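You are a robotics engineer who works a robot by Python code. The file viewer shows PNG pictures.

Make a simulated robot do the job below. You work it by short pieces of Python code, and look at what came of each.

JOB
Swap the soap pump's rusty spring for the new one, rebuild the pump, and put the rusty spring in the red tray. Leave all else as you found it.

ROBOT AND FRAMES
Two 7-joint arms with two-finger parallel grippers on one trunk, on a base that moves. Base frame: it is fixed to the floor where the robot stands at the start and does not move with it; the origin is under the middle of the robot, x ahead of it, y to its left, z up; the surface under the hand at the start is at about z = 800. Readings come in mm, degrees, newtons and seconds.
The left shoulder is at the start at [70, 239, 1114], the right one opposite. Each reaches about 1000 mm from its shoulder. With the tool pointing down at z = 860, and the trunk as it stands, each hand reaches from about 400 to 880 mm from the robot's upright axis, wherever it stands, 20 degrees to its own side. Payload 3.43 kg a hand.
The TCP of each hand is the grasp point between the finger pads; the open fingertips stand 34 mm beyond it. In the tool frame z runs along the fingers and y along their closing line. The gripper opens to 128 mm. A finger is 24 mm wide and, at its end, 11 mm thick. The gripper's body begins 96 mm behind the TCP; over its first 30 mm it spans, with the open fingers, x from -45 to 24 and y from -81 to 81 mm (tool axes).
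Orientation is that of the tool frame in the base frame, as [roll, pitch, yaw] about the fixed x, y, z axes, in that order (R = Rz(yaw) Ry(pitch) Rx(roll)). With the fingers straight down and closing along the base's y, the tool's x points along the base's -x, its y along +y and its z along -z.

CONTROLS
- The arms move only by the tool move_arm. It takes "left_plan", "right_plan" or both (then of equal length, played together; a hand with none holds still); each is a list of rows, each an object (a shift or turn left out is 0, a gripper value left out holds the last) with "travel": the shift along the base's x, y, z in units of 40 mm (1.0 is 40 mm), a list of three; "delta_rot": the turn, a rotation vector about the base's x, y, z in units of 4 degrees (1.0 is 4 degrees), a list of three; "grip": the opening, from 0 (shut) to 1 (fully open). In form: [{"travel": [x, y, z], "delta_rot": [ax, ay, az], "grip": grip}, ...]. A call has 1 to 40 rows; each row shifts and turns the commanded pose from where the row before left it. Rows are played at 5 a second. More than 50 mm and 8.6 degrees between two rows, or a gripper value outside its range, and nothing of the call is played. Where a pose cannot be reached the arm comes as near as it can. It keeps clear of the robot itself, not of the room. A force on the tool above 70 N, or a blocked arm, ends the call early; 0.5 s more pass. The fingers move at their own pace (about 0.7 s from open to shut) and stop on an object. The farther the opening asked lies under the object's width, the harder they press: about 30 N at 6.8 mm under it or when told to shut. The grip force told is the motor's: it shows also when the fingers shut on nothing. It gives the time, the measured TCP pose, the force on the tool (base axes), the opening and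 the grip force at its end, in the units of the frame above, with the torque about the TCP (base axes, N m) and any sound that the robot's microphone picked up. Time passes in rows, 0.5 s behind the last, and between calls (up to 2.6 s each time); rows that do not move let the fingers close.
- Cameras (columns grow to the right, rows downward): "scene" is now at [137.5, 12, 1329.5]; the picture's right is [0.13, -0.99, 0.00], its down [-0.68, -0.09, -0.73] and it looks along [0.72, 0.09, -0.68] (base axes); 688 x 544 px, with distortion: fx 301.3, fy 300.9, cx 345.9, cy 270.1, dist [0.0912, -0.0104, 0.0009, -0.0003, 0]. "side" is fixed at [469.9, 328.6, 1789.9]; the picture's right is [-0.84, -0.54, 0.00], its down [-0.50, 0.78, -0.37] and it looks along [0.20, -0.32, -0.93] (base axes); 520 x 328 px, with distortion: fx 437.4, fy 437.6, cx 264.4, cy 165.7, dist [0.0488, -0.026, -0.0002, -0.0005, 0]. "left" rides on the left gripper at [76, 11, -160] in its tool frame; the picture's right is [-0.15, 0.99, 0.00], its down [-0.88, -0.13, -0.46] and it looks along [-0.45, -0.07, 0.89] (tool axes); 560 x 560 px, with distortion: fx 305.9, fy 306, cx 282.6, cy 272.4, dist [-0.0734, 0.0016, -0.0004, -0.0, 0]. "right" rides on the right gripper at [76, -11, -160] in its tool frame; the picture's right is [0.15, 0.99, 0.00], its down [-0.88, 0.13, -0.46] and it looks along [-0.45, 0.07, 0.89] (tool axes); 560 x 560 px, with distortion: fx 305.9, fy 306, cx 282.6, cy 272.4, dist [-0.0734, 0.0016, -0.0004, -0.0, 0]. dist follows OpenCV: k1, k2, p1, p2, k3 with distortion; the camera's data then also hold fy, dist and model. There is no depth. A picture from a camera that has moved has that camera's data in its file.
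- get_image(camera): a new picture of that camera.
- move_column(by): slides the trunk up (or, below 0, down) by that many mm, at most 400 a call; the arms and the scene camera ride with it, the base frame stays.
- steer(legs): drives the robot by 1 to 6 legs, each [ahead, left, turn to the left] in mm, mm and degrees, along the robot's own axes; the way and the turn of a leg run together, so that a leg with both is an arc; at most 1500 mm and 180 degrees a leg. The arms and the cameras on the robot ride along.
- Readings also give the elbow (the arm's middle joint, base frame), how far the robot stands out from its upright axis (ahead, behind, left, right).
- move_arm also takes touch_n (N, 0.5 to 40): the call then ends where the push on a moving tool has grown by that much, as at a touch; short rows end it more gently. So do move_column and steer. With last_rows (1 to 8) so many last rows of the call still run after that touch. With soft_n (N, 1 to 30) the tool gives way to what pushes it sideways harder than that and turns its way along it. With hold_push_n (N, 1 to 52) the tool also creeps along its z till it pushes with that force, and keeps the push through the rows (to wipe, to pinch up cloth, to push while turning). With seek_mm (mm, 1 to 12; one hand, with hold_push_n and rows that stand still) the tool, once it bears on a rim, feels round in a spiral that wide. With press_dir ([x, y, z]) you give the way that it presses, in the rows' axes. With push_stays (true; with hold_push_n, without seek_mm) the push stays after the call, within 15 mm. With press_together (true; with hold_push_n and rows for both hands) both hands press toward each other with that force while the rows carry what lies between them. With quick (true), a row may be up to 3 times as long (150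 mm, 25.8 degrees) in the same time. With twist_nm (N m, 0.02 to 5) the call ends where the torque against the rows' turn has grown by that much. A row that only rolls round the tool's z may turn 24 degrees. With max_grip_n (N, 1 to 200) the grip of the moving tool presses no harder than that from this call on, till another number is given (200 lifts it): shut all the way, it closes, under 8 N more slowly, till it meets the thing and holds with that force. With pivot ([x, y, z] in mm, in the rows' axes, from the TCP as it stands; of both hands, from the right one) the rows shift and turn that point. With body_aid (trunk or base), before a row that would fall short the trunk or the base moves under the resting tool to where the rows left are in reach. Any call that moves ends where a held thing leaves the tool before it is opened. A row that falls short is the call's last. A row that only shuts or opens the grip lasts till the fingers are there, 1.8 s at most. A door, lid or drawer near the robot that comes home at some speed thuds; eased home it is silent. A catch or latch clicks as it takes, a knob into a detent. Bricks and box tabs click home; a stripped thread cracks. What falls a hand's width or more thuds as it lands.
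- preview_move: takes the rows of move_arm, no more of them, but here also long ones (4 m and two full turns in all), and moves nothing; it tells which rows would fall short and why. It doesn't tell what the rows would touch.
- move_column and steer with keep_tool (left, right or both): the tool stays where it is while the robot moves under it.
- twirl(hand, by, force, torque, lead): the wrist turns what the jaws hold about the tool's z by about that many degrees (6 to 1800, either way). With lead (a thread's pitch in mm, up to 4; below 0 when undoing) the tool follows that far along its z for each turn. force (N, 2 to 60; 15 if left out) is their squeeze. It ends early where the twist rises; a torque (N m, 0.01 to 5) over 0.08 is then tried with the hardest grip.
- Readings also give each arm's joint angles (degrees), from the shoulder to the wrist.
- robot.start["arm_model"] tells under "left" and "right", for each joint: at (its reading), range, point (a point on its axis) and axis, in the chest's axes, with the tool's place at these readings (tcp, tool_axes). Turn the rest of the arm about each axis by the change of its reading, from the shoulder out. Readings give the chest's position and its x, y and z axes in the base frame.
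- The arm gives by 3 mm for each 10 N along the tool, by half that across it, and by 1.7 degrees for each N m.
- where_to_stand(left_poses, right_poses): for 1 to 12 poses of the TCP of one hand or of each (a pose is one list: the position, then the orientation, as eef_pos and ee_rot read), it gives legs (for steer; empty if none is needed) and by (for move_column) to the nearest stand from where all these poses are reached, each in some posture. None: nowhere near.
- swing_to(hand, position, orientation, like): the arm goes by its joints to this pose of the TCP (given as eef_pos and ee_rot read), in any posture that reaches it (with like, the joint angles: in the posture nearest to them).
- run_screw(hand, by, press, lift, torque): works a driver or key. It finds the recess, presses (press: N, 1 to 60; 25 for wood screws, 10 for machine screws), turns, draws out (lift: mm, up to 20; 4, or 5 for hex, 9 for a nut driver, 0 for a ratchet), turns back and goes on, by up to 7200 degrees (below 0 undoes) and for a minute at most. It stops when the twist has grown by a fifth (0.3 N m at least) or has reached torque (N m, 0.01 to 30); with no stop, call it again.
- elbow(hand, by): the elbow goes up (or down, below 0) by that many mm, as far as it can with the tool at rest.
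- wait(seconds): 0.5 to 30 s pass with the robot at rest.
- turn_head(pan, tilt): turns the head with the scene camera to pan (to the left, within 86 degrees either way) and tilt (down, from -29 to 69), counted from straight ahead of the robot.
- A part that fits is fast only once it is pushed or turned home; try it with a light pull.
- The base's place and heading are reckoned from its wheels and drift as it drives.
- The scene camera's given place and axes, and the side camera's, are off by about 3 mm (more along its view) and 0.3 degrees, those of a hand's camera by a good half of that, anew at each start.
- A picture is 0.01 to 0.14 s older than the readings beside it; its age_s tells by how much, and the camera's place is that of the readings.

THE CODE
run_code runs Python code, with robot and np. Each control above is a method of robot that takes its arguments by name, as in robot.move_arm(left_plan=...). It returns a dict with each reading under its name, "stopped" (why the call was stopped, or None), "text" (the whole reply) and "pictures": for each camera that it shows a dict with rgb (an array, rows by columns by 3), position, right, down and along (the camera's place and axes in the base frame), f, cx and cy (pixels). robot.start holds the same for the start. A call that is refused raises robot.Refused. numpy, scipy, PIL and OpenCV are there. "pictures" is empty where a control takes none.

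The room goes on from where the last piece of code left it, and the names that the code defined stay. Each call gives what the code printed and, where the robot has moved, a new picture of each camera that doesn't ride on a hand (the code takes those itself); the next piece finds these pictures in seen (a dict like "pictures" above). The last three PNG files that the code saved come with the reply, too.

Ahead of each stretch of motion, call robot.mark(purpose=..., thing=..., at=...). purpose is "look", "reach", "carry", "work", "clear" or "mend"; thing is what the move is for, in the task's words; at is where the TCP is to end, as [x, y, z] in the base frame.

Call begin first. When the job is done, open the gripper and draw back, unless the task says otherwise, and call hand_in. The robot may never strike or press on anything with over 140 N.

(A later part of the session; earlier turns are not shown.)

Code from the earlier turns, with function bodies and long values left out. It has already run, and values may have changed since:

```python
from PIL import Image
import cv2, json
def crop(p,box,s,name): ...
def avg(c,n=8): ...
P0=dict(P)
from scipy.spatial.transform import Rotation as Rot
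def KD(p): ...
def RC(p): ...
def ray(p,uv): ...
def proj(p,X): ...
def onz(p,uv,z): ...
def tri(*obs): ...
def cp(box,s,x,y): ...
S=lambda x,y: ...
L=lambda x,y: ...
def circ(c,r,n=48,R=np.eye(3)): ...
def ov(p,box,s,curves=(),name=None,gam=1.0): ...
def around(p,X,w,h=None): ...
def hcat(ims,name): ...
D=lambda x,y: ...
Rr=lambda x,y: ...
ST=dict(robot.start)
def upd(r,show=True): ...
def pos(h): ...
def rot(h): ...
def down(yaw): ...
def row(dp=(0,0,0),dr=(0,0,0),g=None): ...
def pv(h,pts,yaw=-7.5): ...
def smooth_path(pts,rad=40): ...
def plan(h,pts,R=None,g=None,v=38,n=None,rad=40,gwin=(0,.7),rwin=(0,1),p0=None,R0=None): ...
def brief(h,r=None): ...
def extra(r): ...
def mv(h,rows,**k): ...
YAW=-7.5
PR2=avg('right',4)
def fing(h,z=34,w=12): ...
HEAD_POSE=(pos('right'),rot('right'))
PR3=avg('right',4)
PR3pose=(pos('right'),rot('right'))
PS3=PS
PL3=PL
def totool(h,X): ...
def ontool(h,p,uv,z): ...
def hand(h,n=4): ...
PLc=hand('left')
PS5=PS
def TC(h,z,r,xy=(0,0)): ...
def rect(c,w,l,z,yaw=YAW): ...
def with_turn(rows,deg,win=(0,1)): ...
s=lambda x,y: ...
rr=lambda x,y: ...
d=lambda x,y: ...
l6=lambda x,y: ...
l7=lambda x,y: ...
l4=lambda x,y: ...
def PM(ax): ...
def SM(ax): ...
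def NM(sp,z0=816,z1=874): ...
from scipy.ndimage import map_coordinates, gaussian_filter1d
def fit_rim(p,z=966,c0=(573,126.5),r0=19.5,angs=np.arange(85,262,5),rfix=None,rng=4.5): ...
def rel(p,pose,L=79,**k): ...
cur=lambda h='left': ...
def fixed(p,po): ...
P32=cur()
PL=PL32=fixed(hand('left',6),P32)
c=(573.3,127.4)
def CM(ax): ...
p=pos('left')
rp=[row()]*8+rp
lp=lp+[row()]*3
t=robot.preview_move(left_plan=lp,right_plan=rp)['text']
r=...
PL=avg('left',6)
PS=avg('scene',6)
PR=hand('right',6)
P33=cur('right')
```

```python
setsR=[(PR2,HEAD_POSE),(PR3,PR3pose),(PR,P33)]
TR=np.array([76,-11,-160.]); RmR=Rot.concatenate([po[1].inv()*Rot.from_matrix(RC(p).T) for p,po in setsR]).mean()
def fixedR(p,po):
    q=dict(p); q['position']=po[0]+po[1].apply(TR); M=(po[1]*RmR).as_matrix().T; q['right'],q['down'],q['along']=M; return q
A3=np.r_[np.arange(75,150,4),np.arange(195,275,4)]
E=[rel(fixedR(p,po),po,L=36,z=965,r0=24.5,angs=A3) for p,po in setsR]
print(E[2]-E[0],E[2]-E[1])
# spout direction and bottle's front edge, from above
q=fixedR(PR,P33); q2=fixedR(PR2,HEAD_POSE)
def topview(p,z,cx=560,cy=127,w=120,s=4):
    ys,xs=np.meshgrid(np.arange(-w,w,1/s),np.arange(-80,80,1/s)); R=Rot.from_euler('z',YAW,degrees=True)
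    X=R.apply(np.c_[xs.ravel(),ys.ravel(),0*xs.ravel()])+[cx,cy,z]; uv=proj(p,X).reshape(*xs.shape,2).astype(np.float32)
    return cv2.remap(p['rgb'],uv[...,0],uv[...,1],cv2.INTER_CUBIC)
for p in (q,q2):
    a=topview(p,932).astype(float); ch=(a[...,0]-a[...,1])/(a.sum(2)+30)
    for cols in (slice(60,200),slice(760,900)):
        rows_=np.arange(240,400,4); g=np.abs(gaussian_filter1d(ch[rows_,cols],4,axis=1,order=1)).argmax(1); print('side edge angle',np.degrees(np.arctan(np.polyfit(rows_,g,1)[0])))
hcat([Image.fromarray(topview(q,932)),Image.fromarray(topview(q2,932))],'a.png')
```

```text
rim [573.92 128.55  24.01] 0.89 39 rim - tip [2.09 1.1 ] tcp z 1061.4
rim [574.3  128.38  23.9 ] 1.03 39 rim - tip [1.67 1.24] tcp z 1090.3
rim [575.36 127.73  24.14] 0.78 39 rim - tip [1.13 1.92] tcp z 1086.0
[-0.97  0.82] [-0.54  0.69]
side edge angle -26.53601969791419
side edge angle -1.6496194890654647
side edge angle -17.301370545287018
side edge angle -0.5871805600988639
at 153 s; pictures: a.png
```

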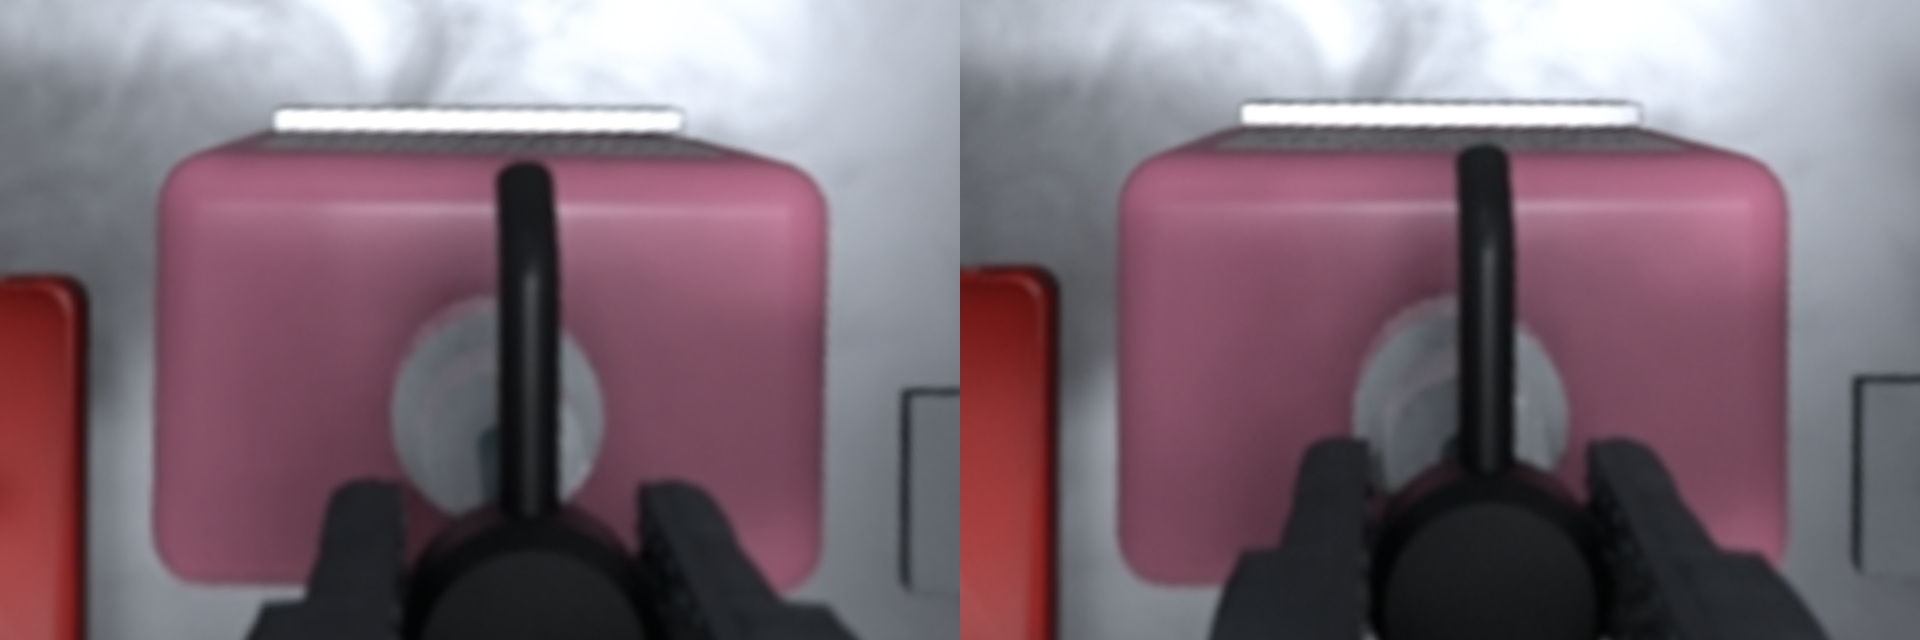

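```python
robot.mark(purpose='work',thing='pump head',at=[573.5,126.5,1058])
r=mv('right',[row((-0.5,0.4,-3),(0,0,-.3)),row((-0.2,0.2,-3),(0,0,-.3))]+[row((0,0,-2))]*12,touch_n=5)
def views():
    global PL,PS,PR
    PL=avg('left',4);PS=avg('scene',6);PR=hand('right',4)
    hcat([ov(PR,(220,180,350,330),4.5,gam=.6),ov(PS,(285,180,345,270),9,gam=.6),ov(PL,around(PL,(*c,1030),55),6,gam=.6)],'a.png')
views(); print(rel(fixedR(PR,cur('right')),cur('right'),L=36,z=965,r0=24.5,angs=A3)-E[0])
```

```text
right t 156.8 pos [572.2, 126.8, 1061.4] rot [-179.8, -0.3, 171.6] F [-0.2, -0.4, 1.5] T [-0.04, 0.02, 0.0] open 34.8 gf 29.7 q [112.2, -1.4, -92.4, 76.0, -67.7, 92.6, -94.2]
  >> right joints allow a turn about the tool's z of: [280.0, -80.0]
  >> heard: snap
  >> stopped in row 14 (right hand): the force on the tool changed by as much as was asked; the commanded pose now lies on the row's line, as far along as the tool got
rim [573.6  127.83  23.98] 0.83 39 rim - tip [1.6  1.13] tcp z 1061.4
[-0.49  0.03]
at 157 s; pictures: scene, side, a.png
```

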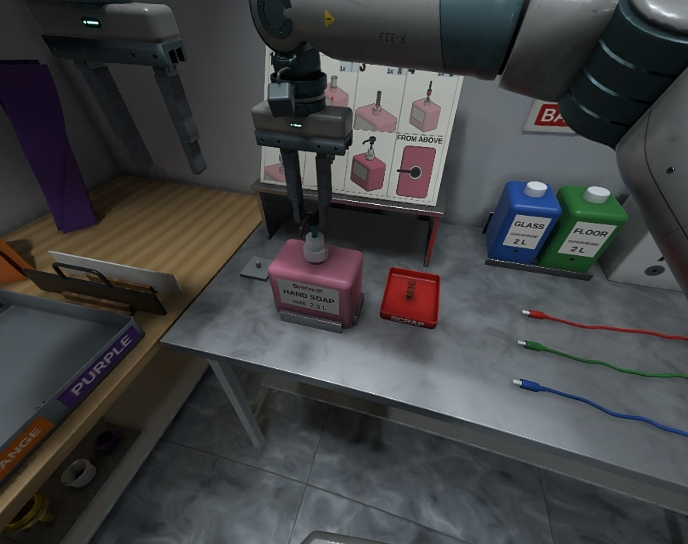

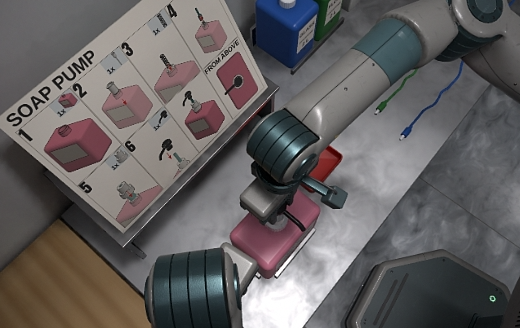

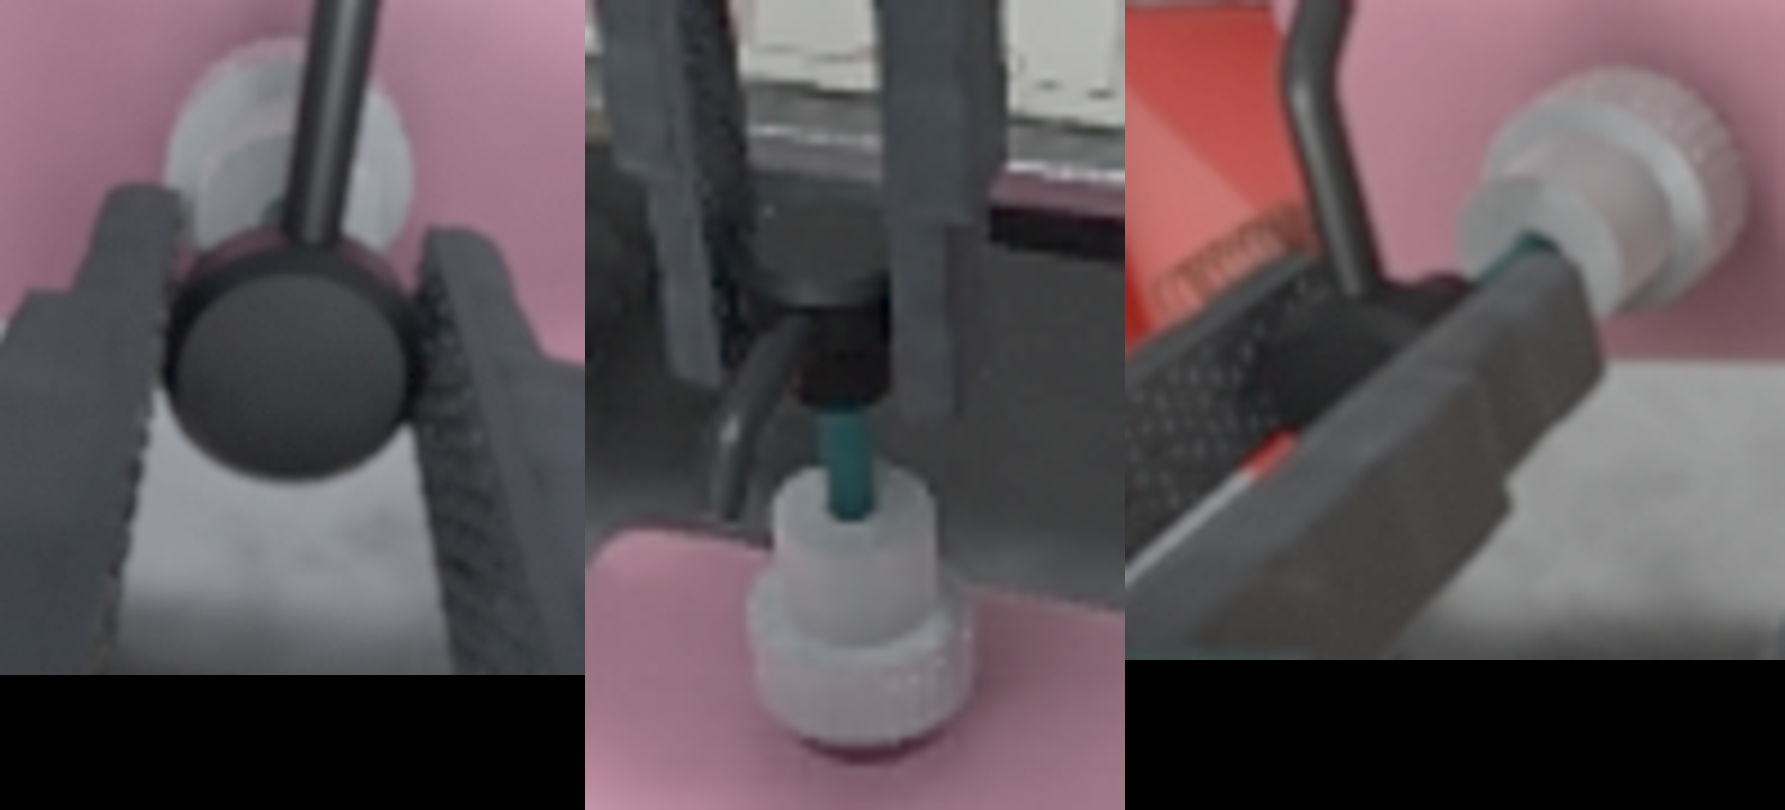

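```python
r=mv('right',[row((0,0,-1))]*4,touch_n=9)
print(ST['right_contact_force'])
fz=ST['right_contact_force'][2]
r=mv('right',[row((0,0,0.8))]*12,touch_n=float(max(fz,0)+2.5))
views()
```

```text
right t 157.8 pos [571.8, 126.6, 1061.3] rot [-179.9, -0.1, 171.7] F [-0.5, -0.6, 8.3] T [-0.05, 0.01, 0.04] open 34.8 gf 30.3 q [112.2, -1.4, -92.4, 76.2, -67.8, 92.4, -94.1]
  >> right joints allow a turn about the tool's z of: [280.0, -80.0]
[-0.5, -0.6, 8.3]
right t 160.8 pos [573.9, 126.6, 1067.2] rot [-179.9, -0.1, 171.7] F [-0.1, 0.0, 0.5] T [0.05, 0.01, -0.01] open 34.8 gf 30.0 q [112.6, -1.5, -92.1, 75.7, -67.6, 93.0, -94.3]
  >> right joints allow a turn about the tool's z of: [280.0, -80.0]
  >> heard: pop
at 161 s; pictures: scene, side, a.png
```

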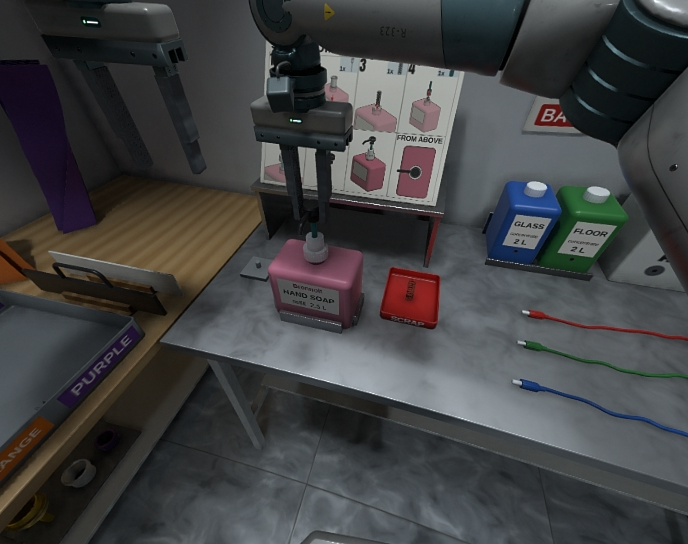

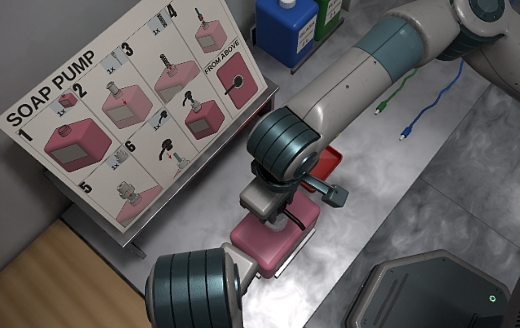

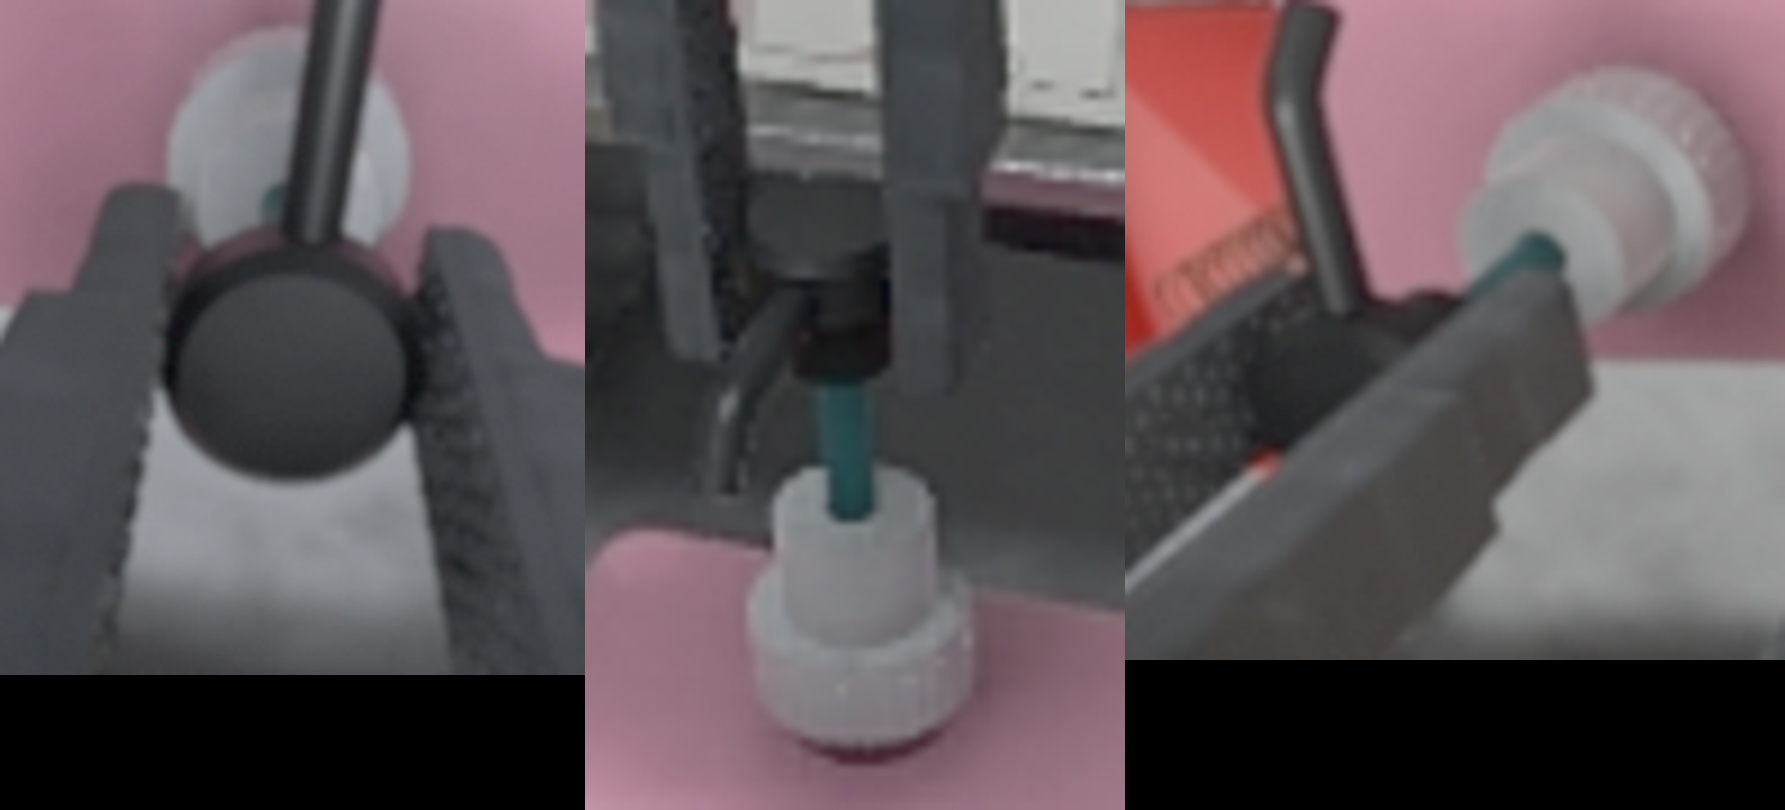

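```python
robot.mark(purpose='mend',thing='pump head',at=[573,126.6,1061])
r=mv('right',[row((0,0,d)) for d in (4,7,4)])
e=rel(fixedR(hand('right'),cur('right')),cur('right'),L=36,z=965,r0=24.5,angs=A3)-np.array([1.5,1.15]); print(e)
r=mv('right',[row((*np.clip(e*.7,-1,1),-3))]+[row((0,0,-3))]*4+[row((0,0,-1.5))]*7,touch_n=12)
views()
```

```text
right t 161.9 pos [572.5, 127.3, 1082.5] rot [-179.9, -0.1, 171.6] F [0.4, -1.0, -0.4] T [-0.01, -0.01, -0.02] open 34.8 gf 30.2 q [113.5, -1.6, -91.3, 74.6, -66.9, 94.3, -94.8]
  >> right joints allow a turn about the tool's z of: [270.0, -80.0]
rim [574.47 128.97  24.18] 1.14 39 rim - tip [2.04 1.73] tcp z 1082.5
[0.54 0.58]
right t 164.5 pos [573.1, 126.7, 1060.9] rot [-179.9, -0.1, 171.6] F [-1.4, -0.6, 10.2] T [-0.08, 0.01, -0.01] open 34.8 gf 29.5 q [111.9, -1.5, -92.1, 76.1, -68.2, 92.7, -94.0]
  >> right joints allow a turn about the tool's z of: [280.0, -80.0]
  >> heard: snap
at 165 s; pictures: scene, side, a.png
```

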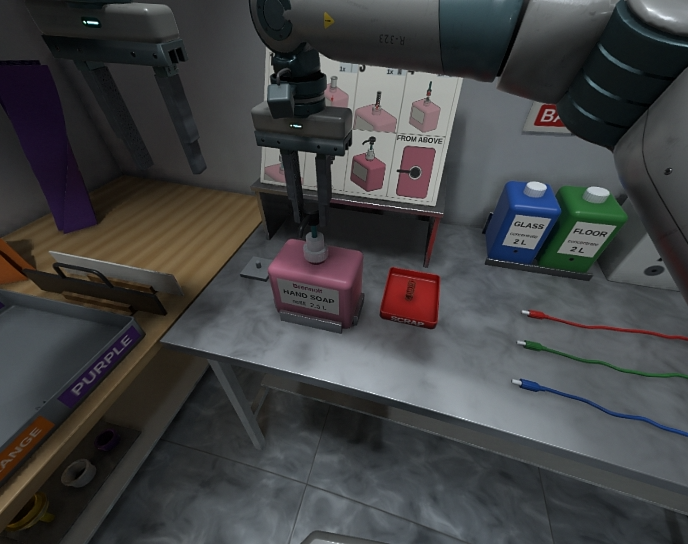

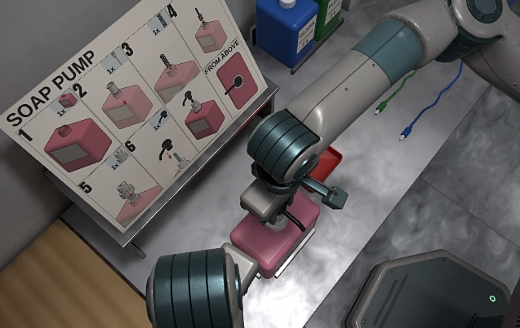

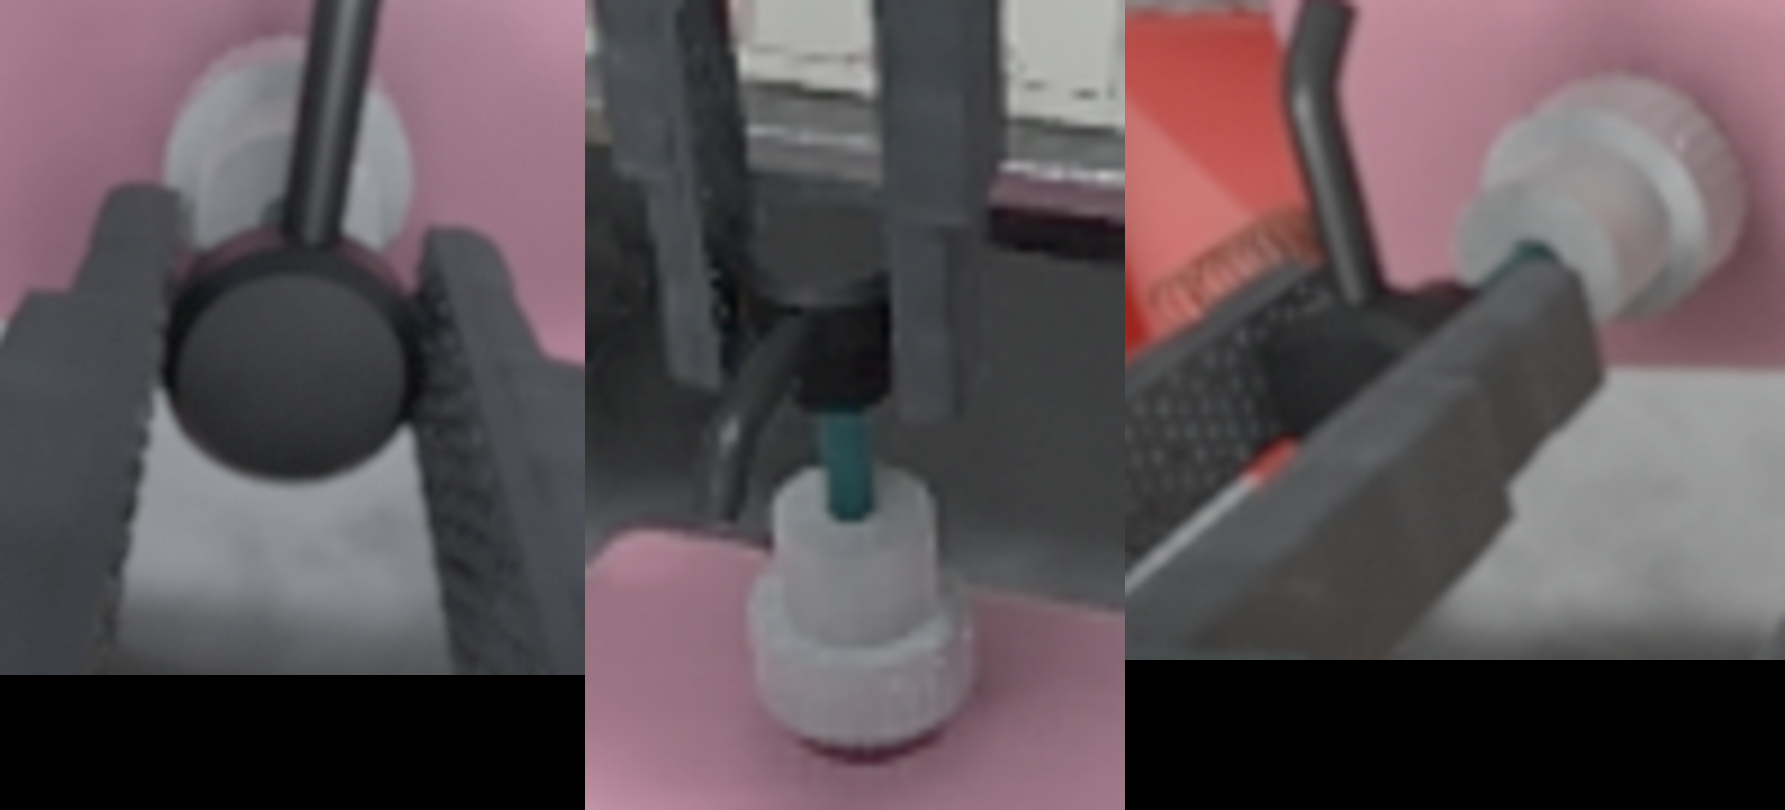

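```python
robot.mark(purpose='work',thing='pump head',at=[573,126.7,1062])
r=mv('right',[row((0,0,1.5)),row((0,0,1.5)),row(),row(),row()])
tot=3
while tot<6.1 and ST['right_contact_force'][2]>-1.5 and 'pop' not in r['text']:
    fz=ST['right_contact_force'][2]; d=float(np.clip((fz+2.0)*0.3,0.4,1.2)); tot+=d
    r=mv('right',[row((0,0,d)),row(),row(),row()])
print(tot)
```

```text
right t 165.6 pos [573.2, 126.7, 1061.0] rot [-179.9, -0.1, 171.7] F [-1.5, -0.1, 4.7] T [-0.04, 0.02, 0.0] open 34.8 gf 30.2 q [112.0, -1.4, -92.0, 76.1, -68.1, 92.8, -94.0]
  >> right joints allow a turn about the tool's z of: [280.0, -80.0]
right t 166.5 pos [573.3, 126.7, 1061.0] rot [-179.9, -0.2, 171.7] F [0.4, -0.4, 2.9] T [0.01, 0.03, -0.02] open 34.8 gf 30.5 q [112.0, -1.4, -92.0, 76.1, -68.1, 92.8, -94.0]
  >> right joints allow a turn about the tool's z of: [280.0, -80.0]
right t 167.4 pos [573.4, 126.7, 1061.1] rot [-179.9, -0.2, 171.7] F [-1.2, 0.7, 0.4] T [0.01, 0.06, 0.0] open 34.8 gf 30.1 q [112.0, -1.4, -92.0, 76.1, -68.1, 92.8, -94.0]
  >> right joints allow a turn about the tool's z of: [280.0, -80.0]
right t 168.3 pos [572.4, 127.8, 1062.6] rot [-179.8, -0.3, 171.7] F [-1.8, 0.3, -0.8] T [0.0, 0.11, 0.0] open 34.8 gf 29.5 q [112.0, -1.4, -91.9, 76.0, -68.0, 92.9, -94.1]
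  >> right joints allow a turn about the tool's z of: [280.0, -80.0]
6.12
at 168 s; pictures: scene, side
```

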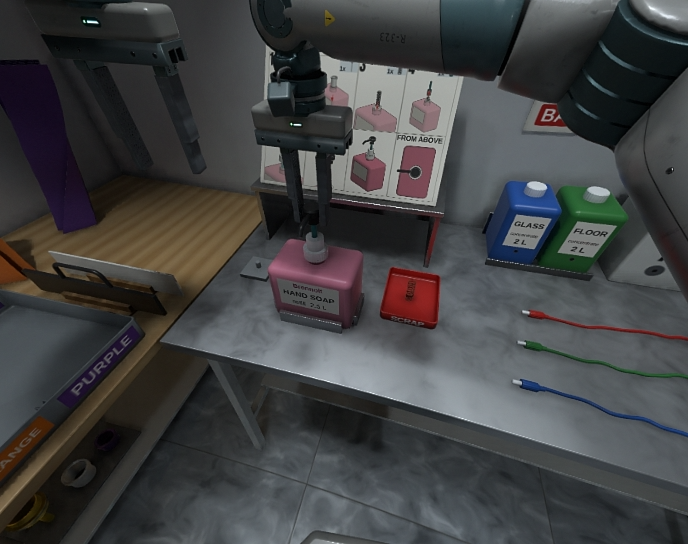

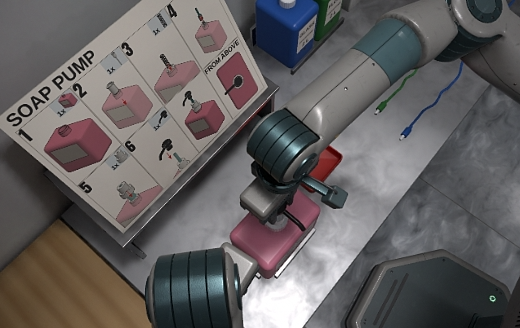

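```python
r=mv('right',[row((0,0,0.7)),row(),row(),row(),row()])
```

```text
right t 169.4 pos [572.4, 127.9, 1062.8] rot [-179.8, -0.3, 171.7] F [-1.1, -0.1, -2.7] T [0.0, 0.12, -0.01] open 34.8 gf 30.1 q [112.0, -1.4, -91.9, 76.0, -68.0, 93.0, -94.1]
  >> right joints allow a turn about the tool's z of: [280.0, -80.0]
at 169 s; pictures: scene, side
```

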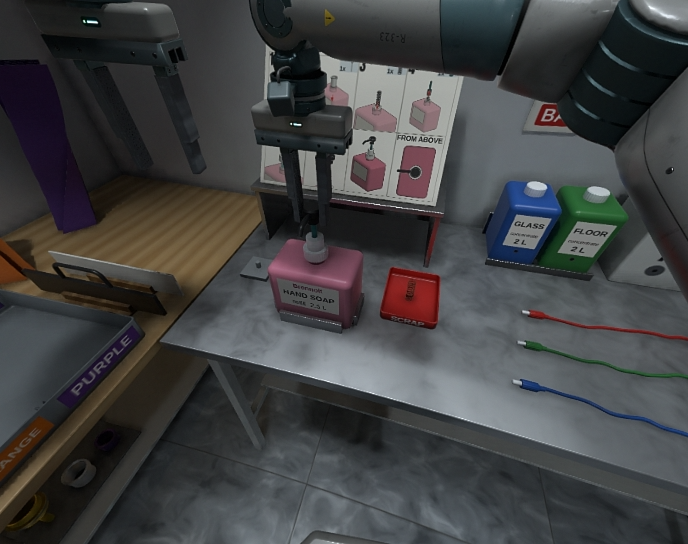

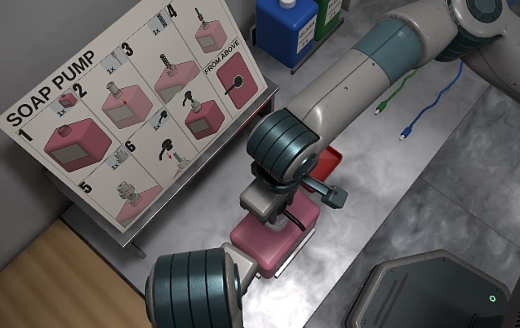

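```python
robot.mark(purpose='clear',thing='pump head',at=[480,-100,1165])
p=pos('right')
rows=[row((0,0,-1.8)),row(),row(g=64)]+plan('right',[(p[0],p[1],1150),(480,-100,1165)],n=11,rad=50)
r=mv('right',rows)
PS=avg('scene',6);PD=avg('side',6);PL=avg('left',4)
hcat([ov(PS,(230,185,450,345),4.3,gam=.7),ov(P0['scene'],(230,185,450,345),4.3,gam=.7)],'a.png')
hcat([ov(PD,(210,110,360,290),5),ov(P0['side'],(210,110,360,290),5)],'b.png')
C=[circ((*c,1054),17.5),circ((*c,1025),9.5)]+CM(c)
hcat([ov(PL,around(PL,(*c,1020),60),7,C,gam=.7),ov(P0['left'],around(P0['left'],(*c,1020),60),7,C,gam=.7)],'c.png')
```

```text
right t 172.9 pos [479.8, -99.3, 1164.4] rot [-179.8, -0.3, 171.7] F [-0.6, -0.9, -0.1] T [0.0, -0.01, -0.01] open 63.7 gf 0.0 q [122.0, 29.3, -85.4, 106.1, -57.0, 100.7, -90.5]
  >> right joints allow a turn about the tool's z of: [300.0, -90.0]
at 173 s; pictures: scene, side, a.png, b.png, c.png
```

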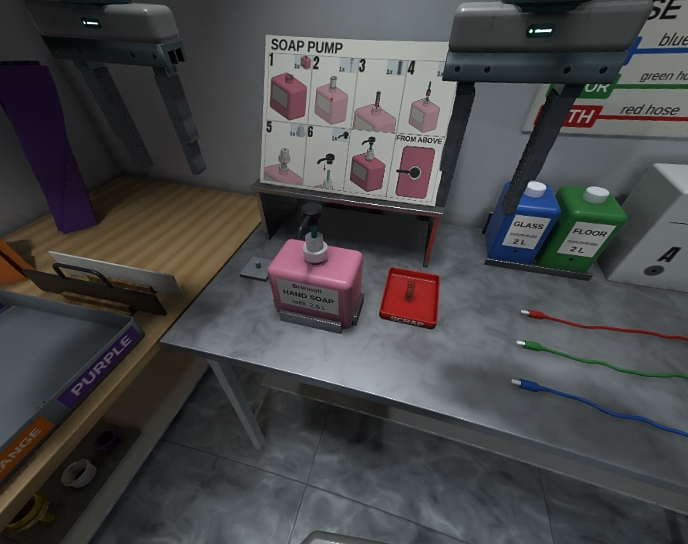

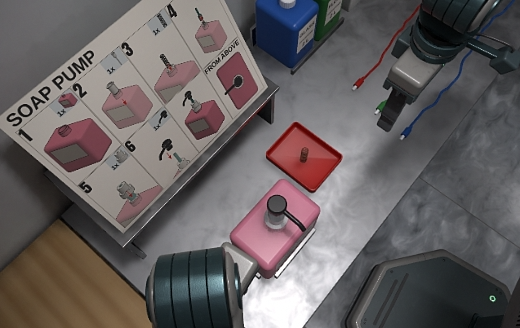

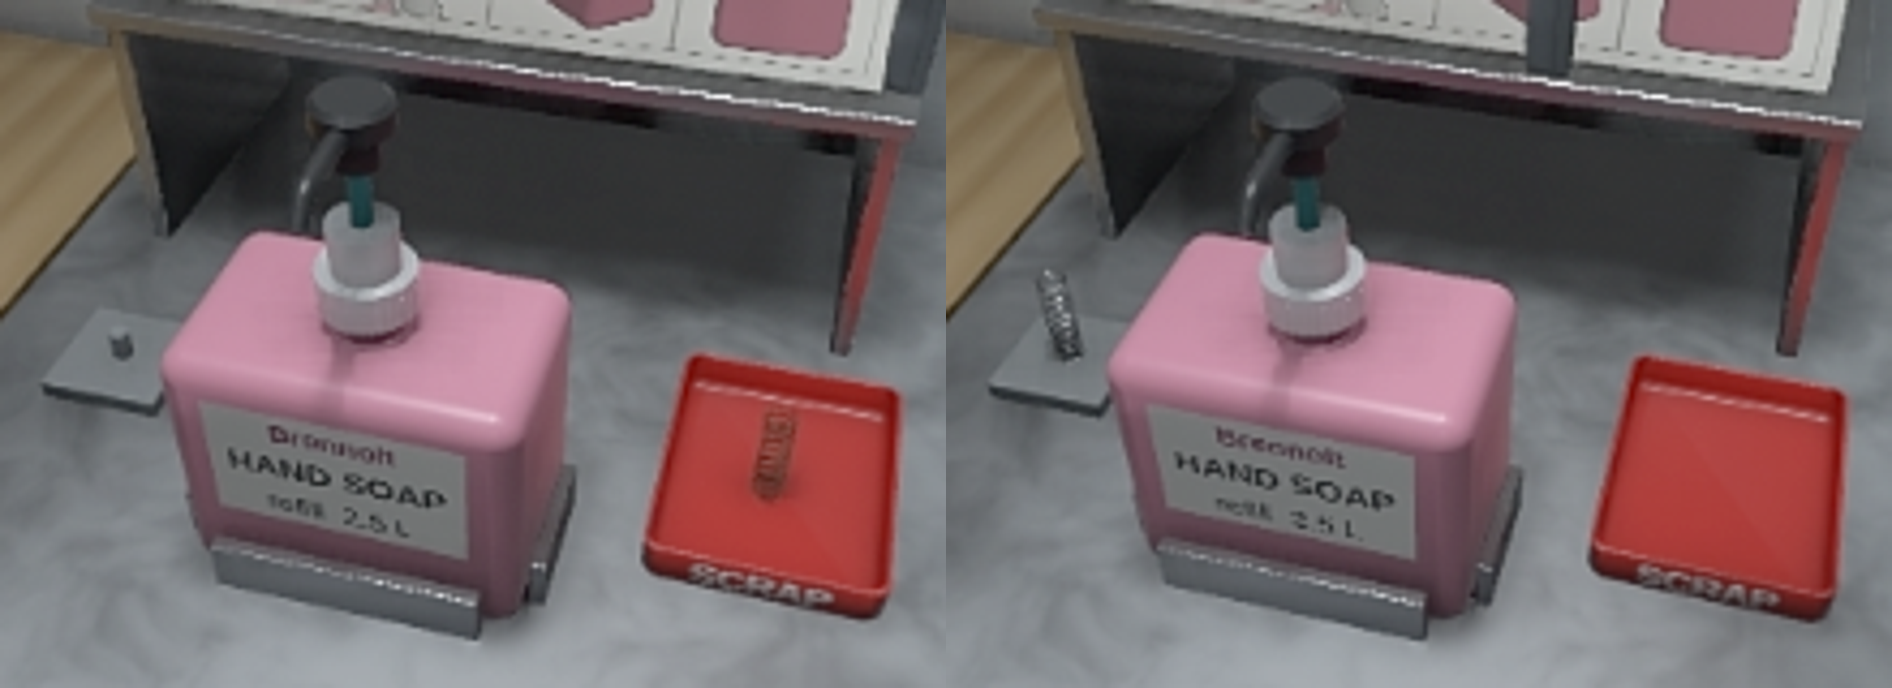

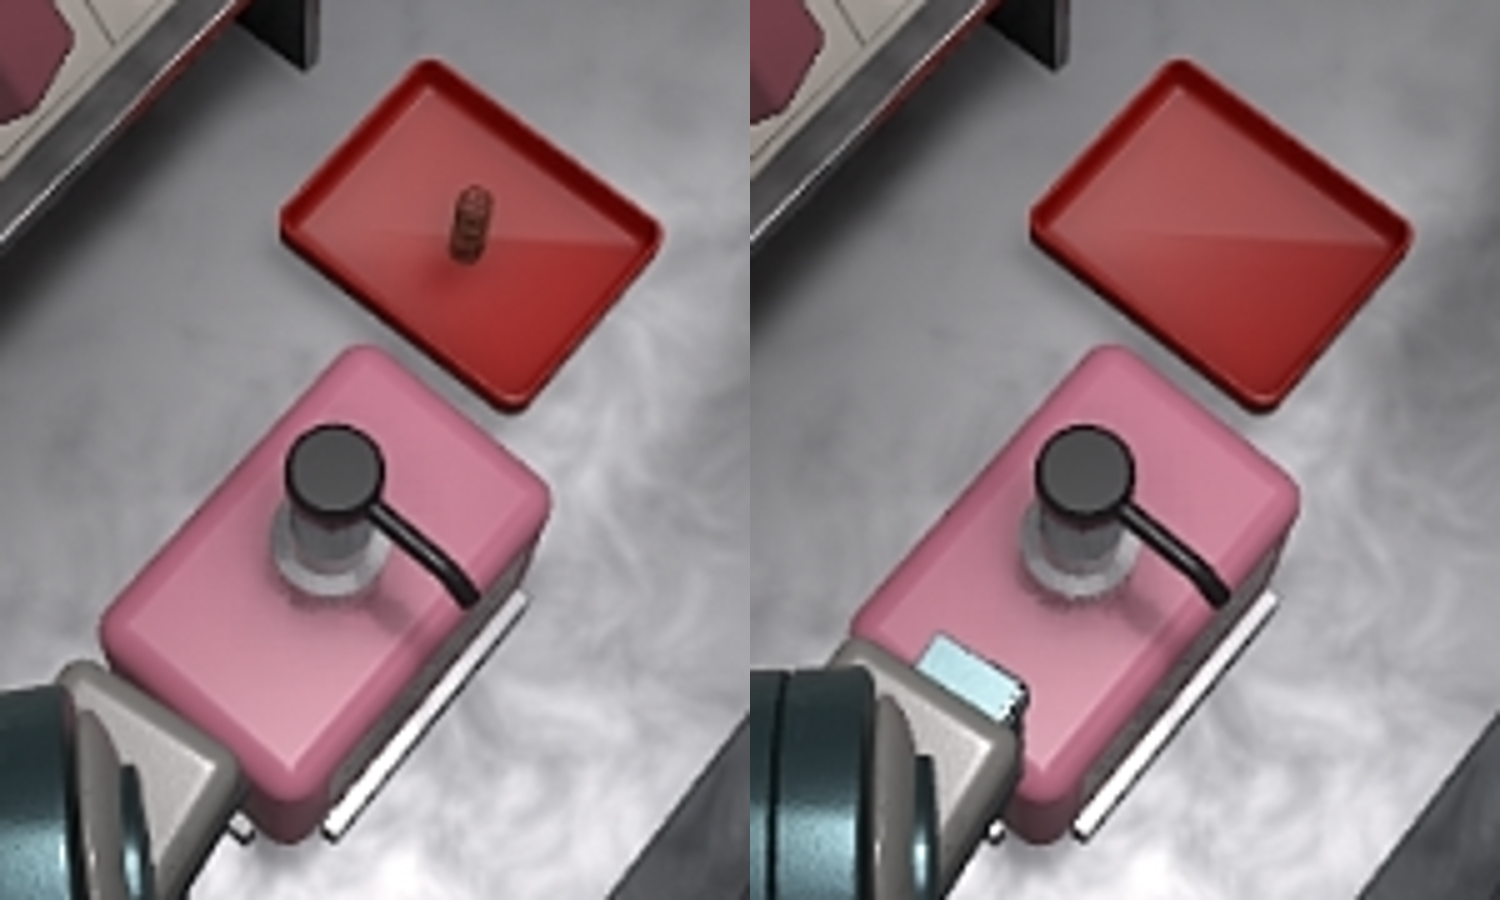

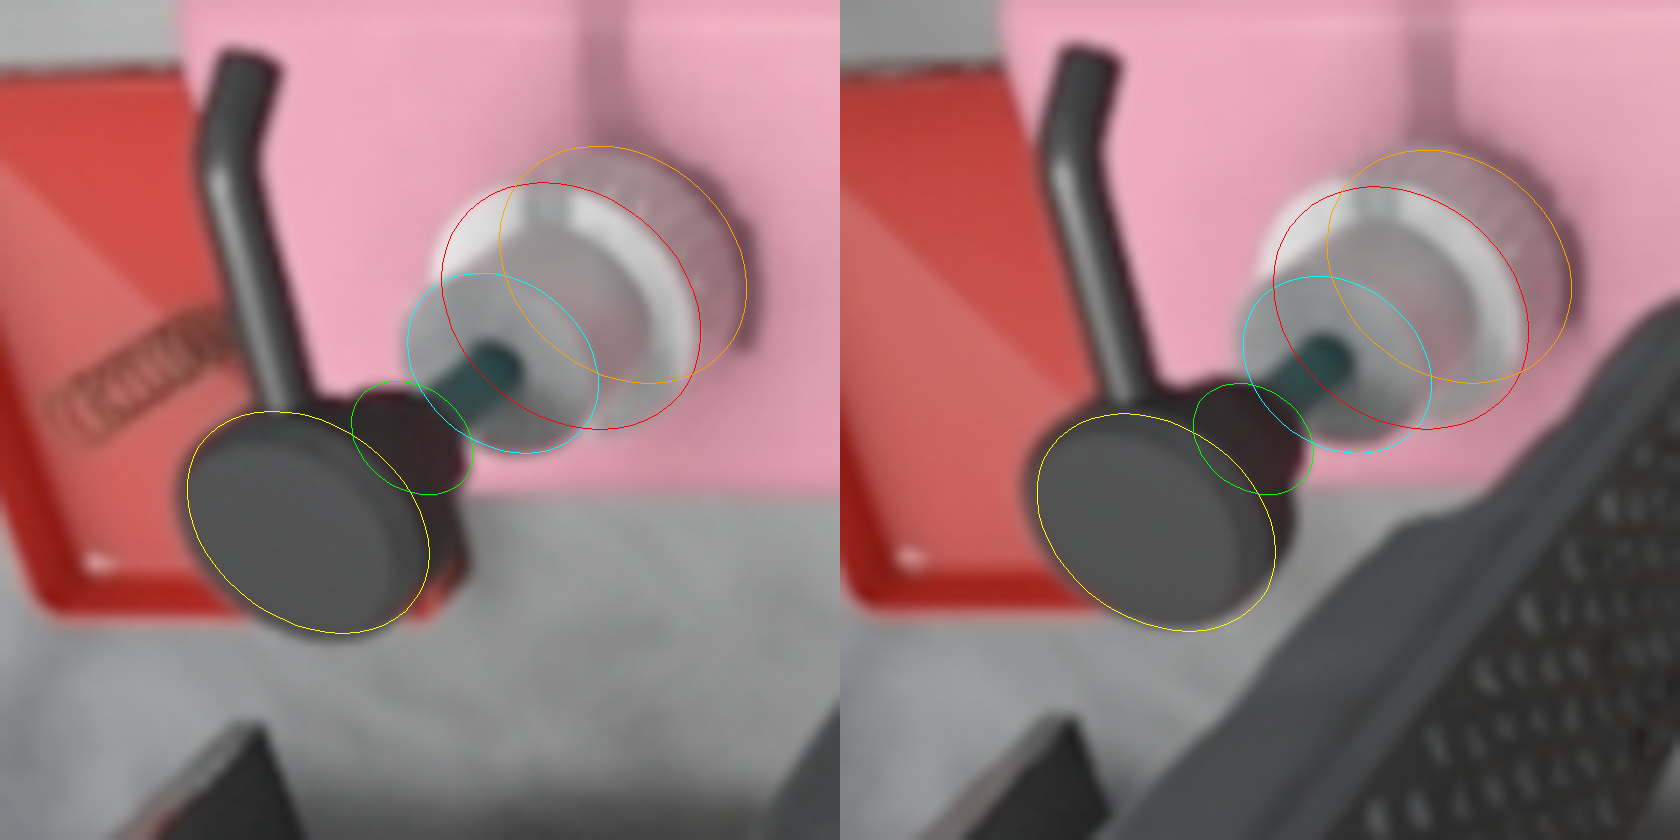

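Request:
hand_in()

```text
Handed in.
```

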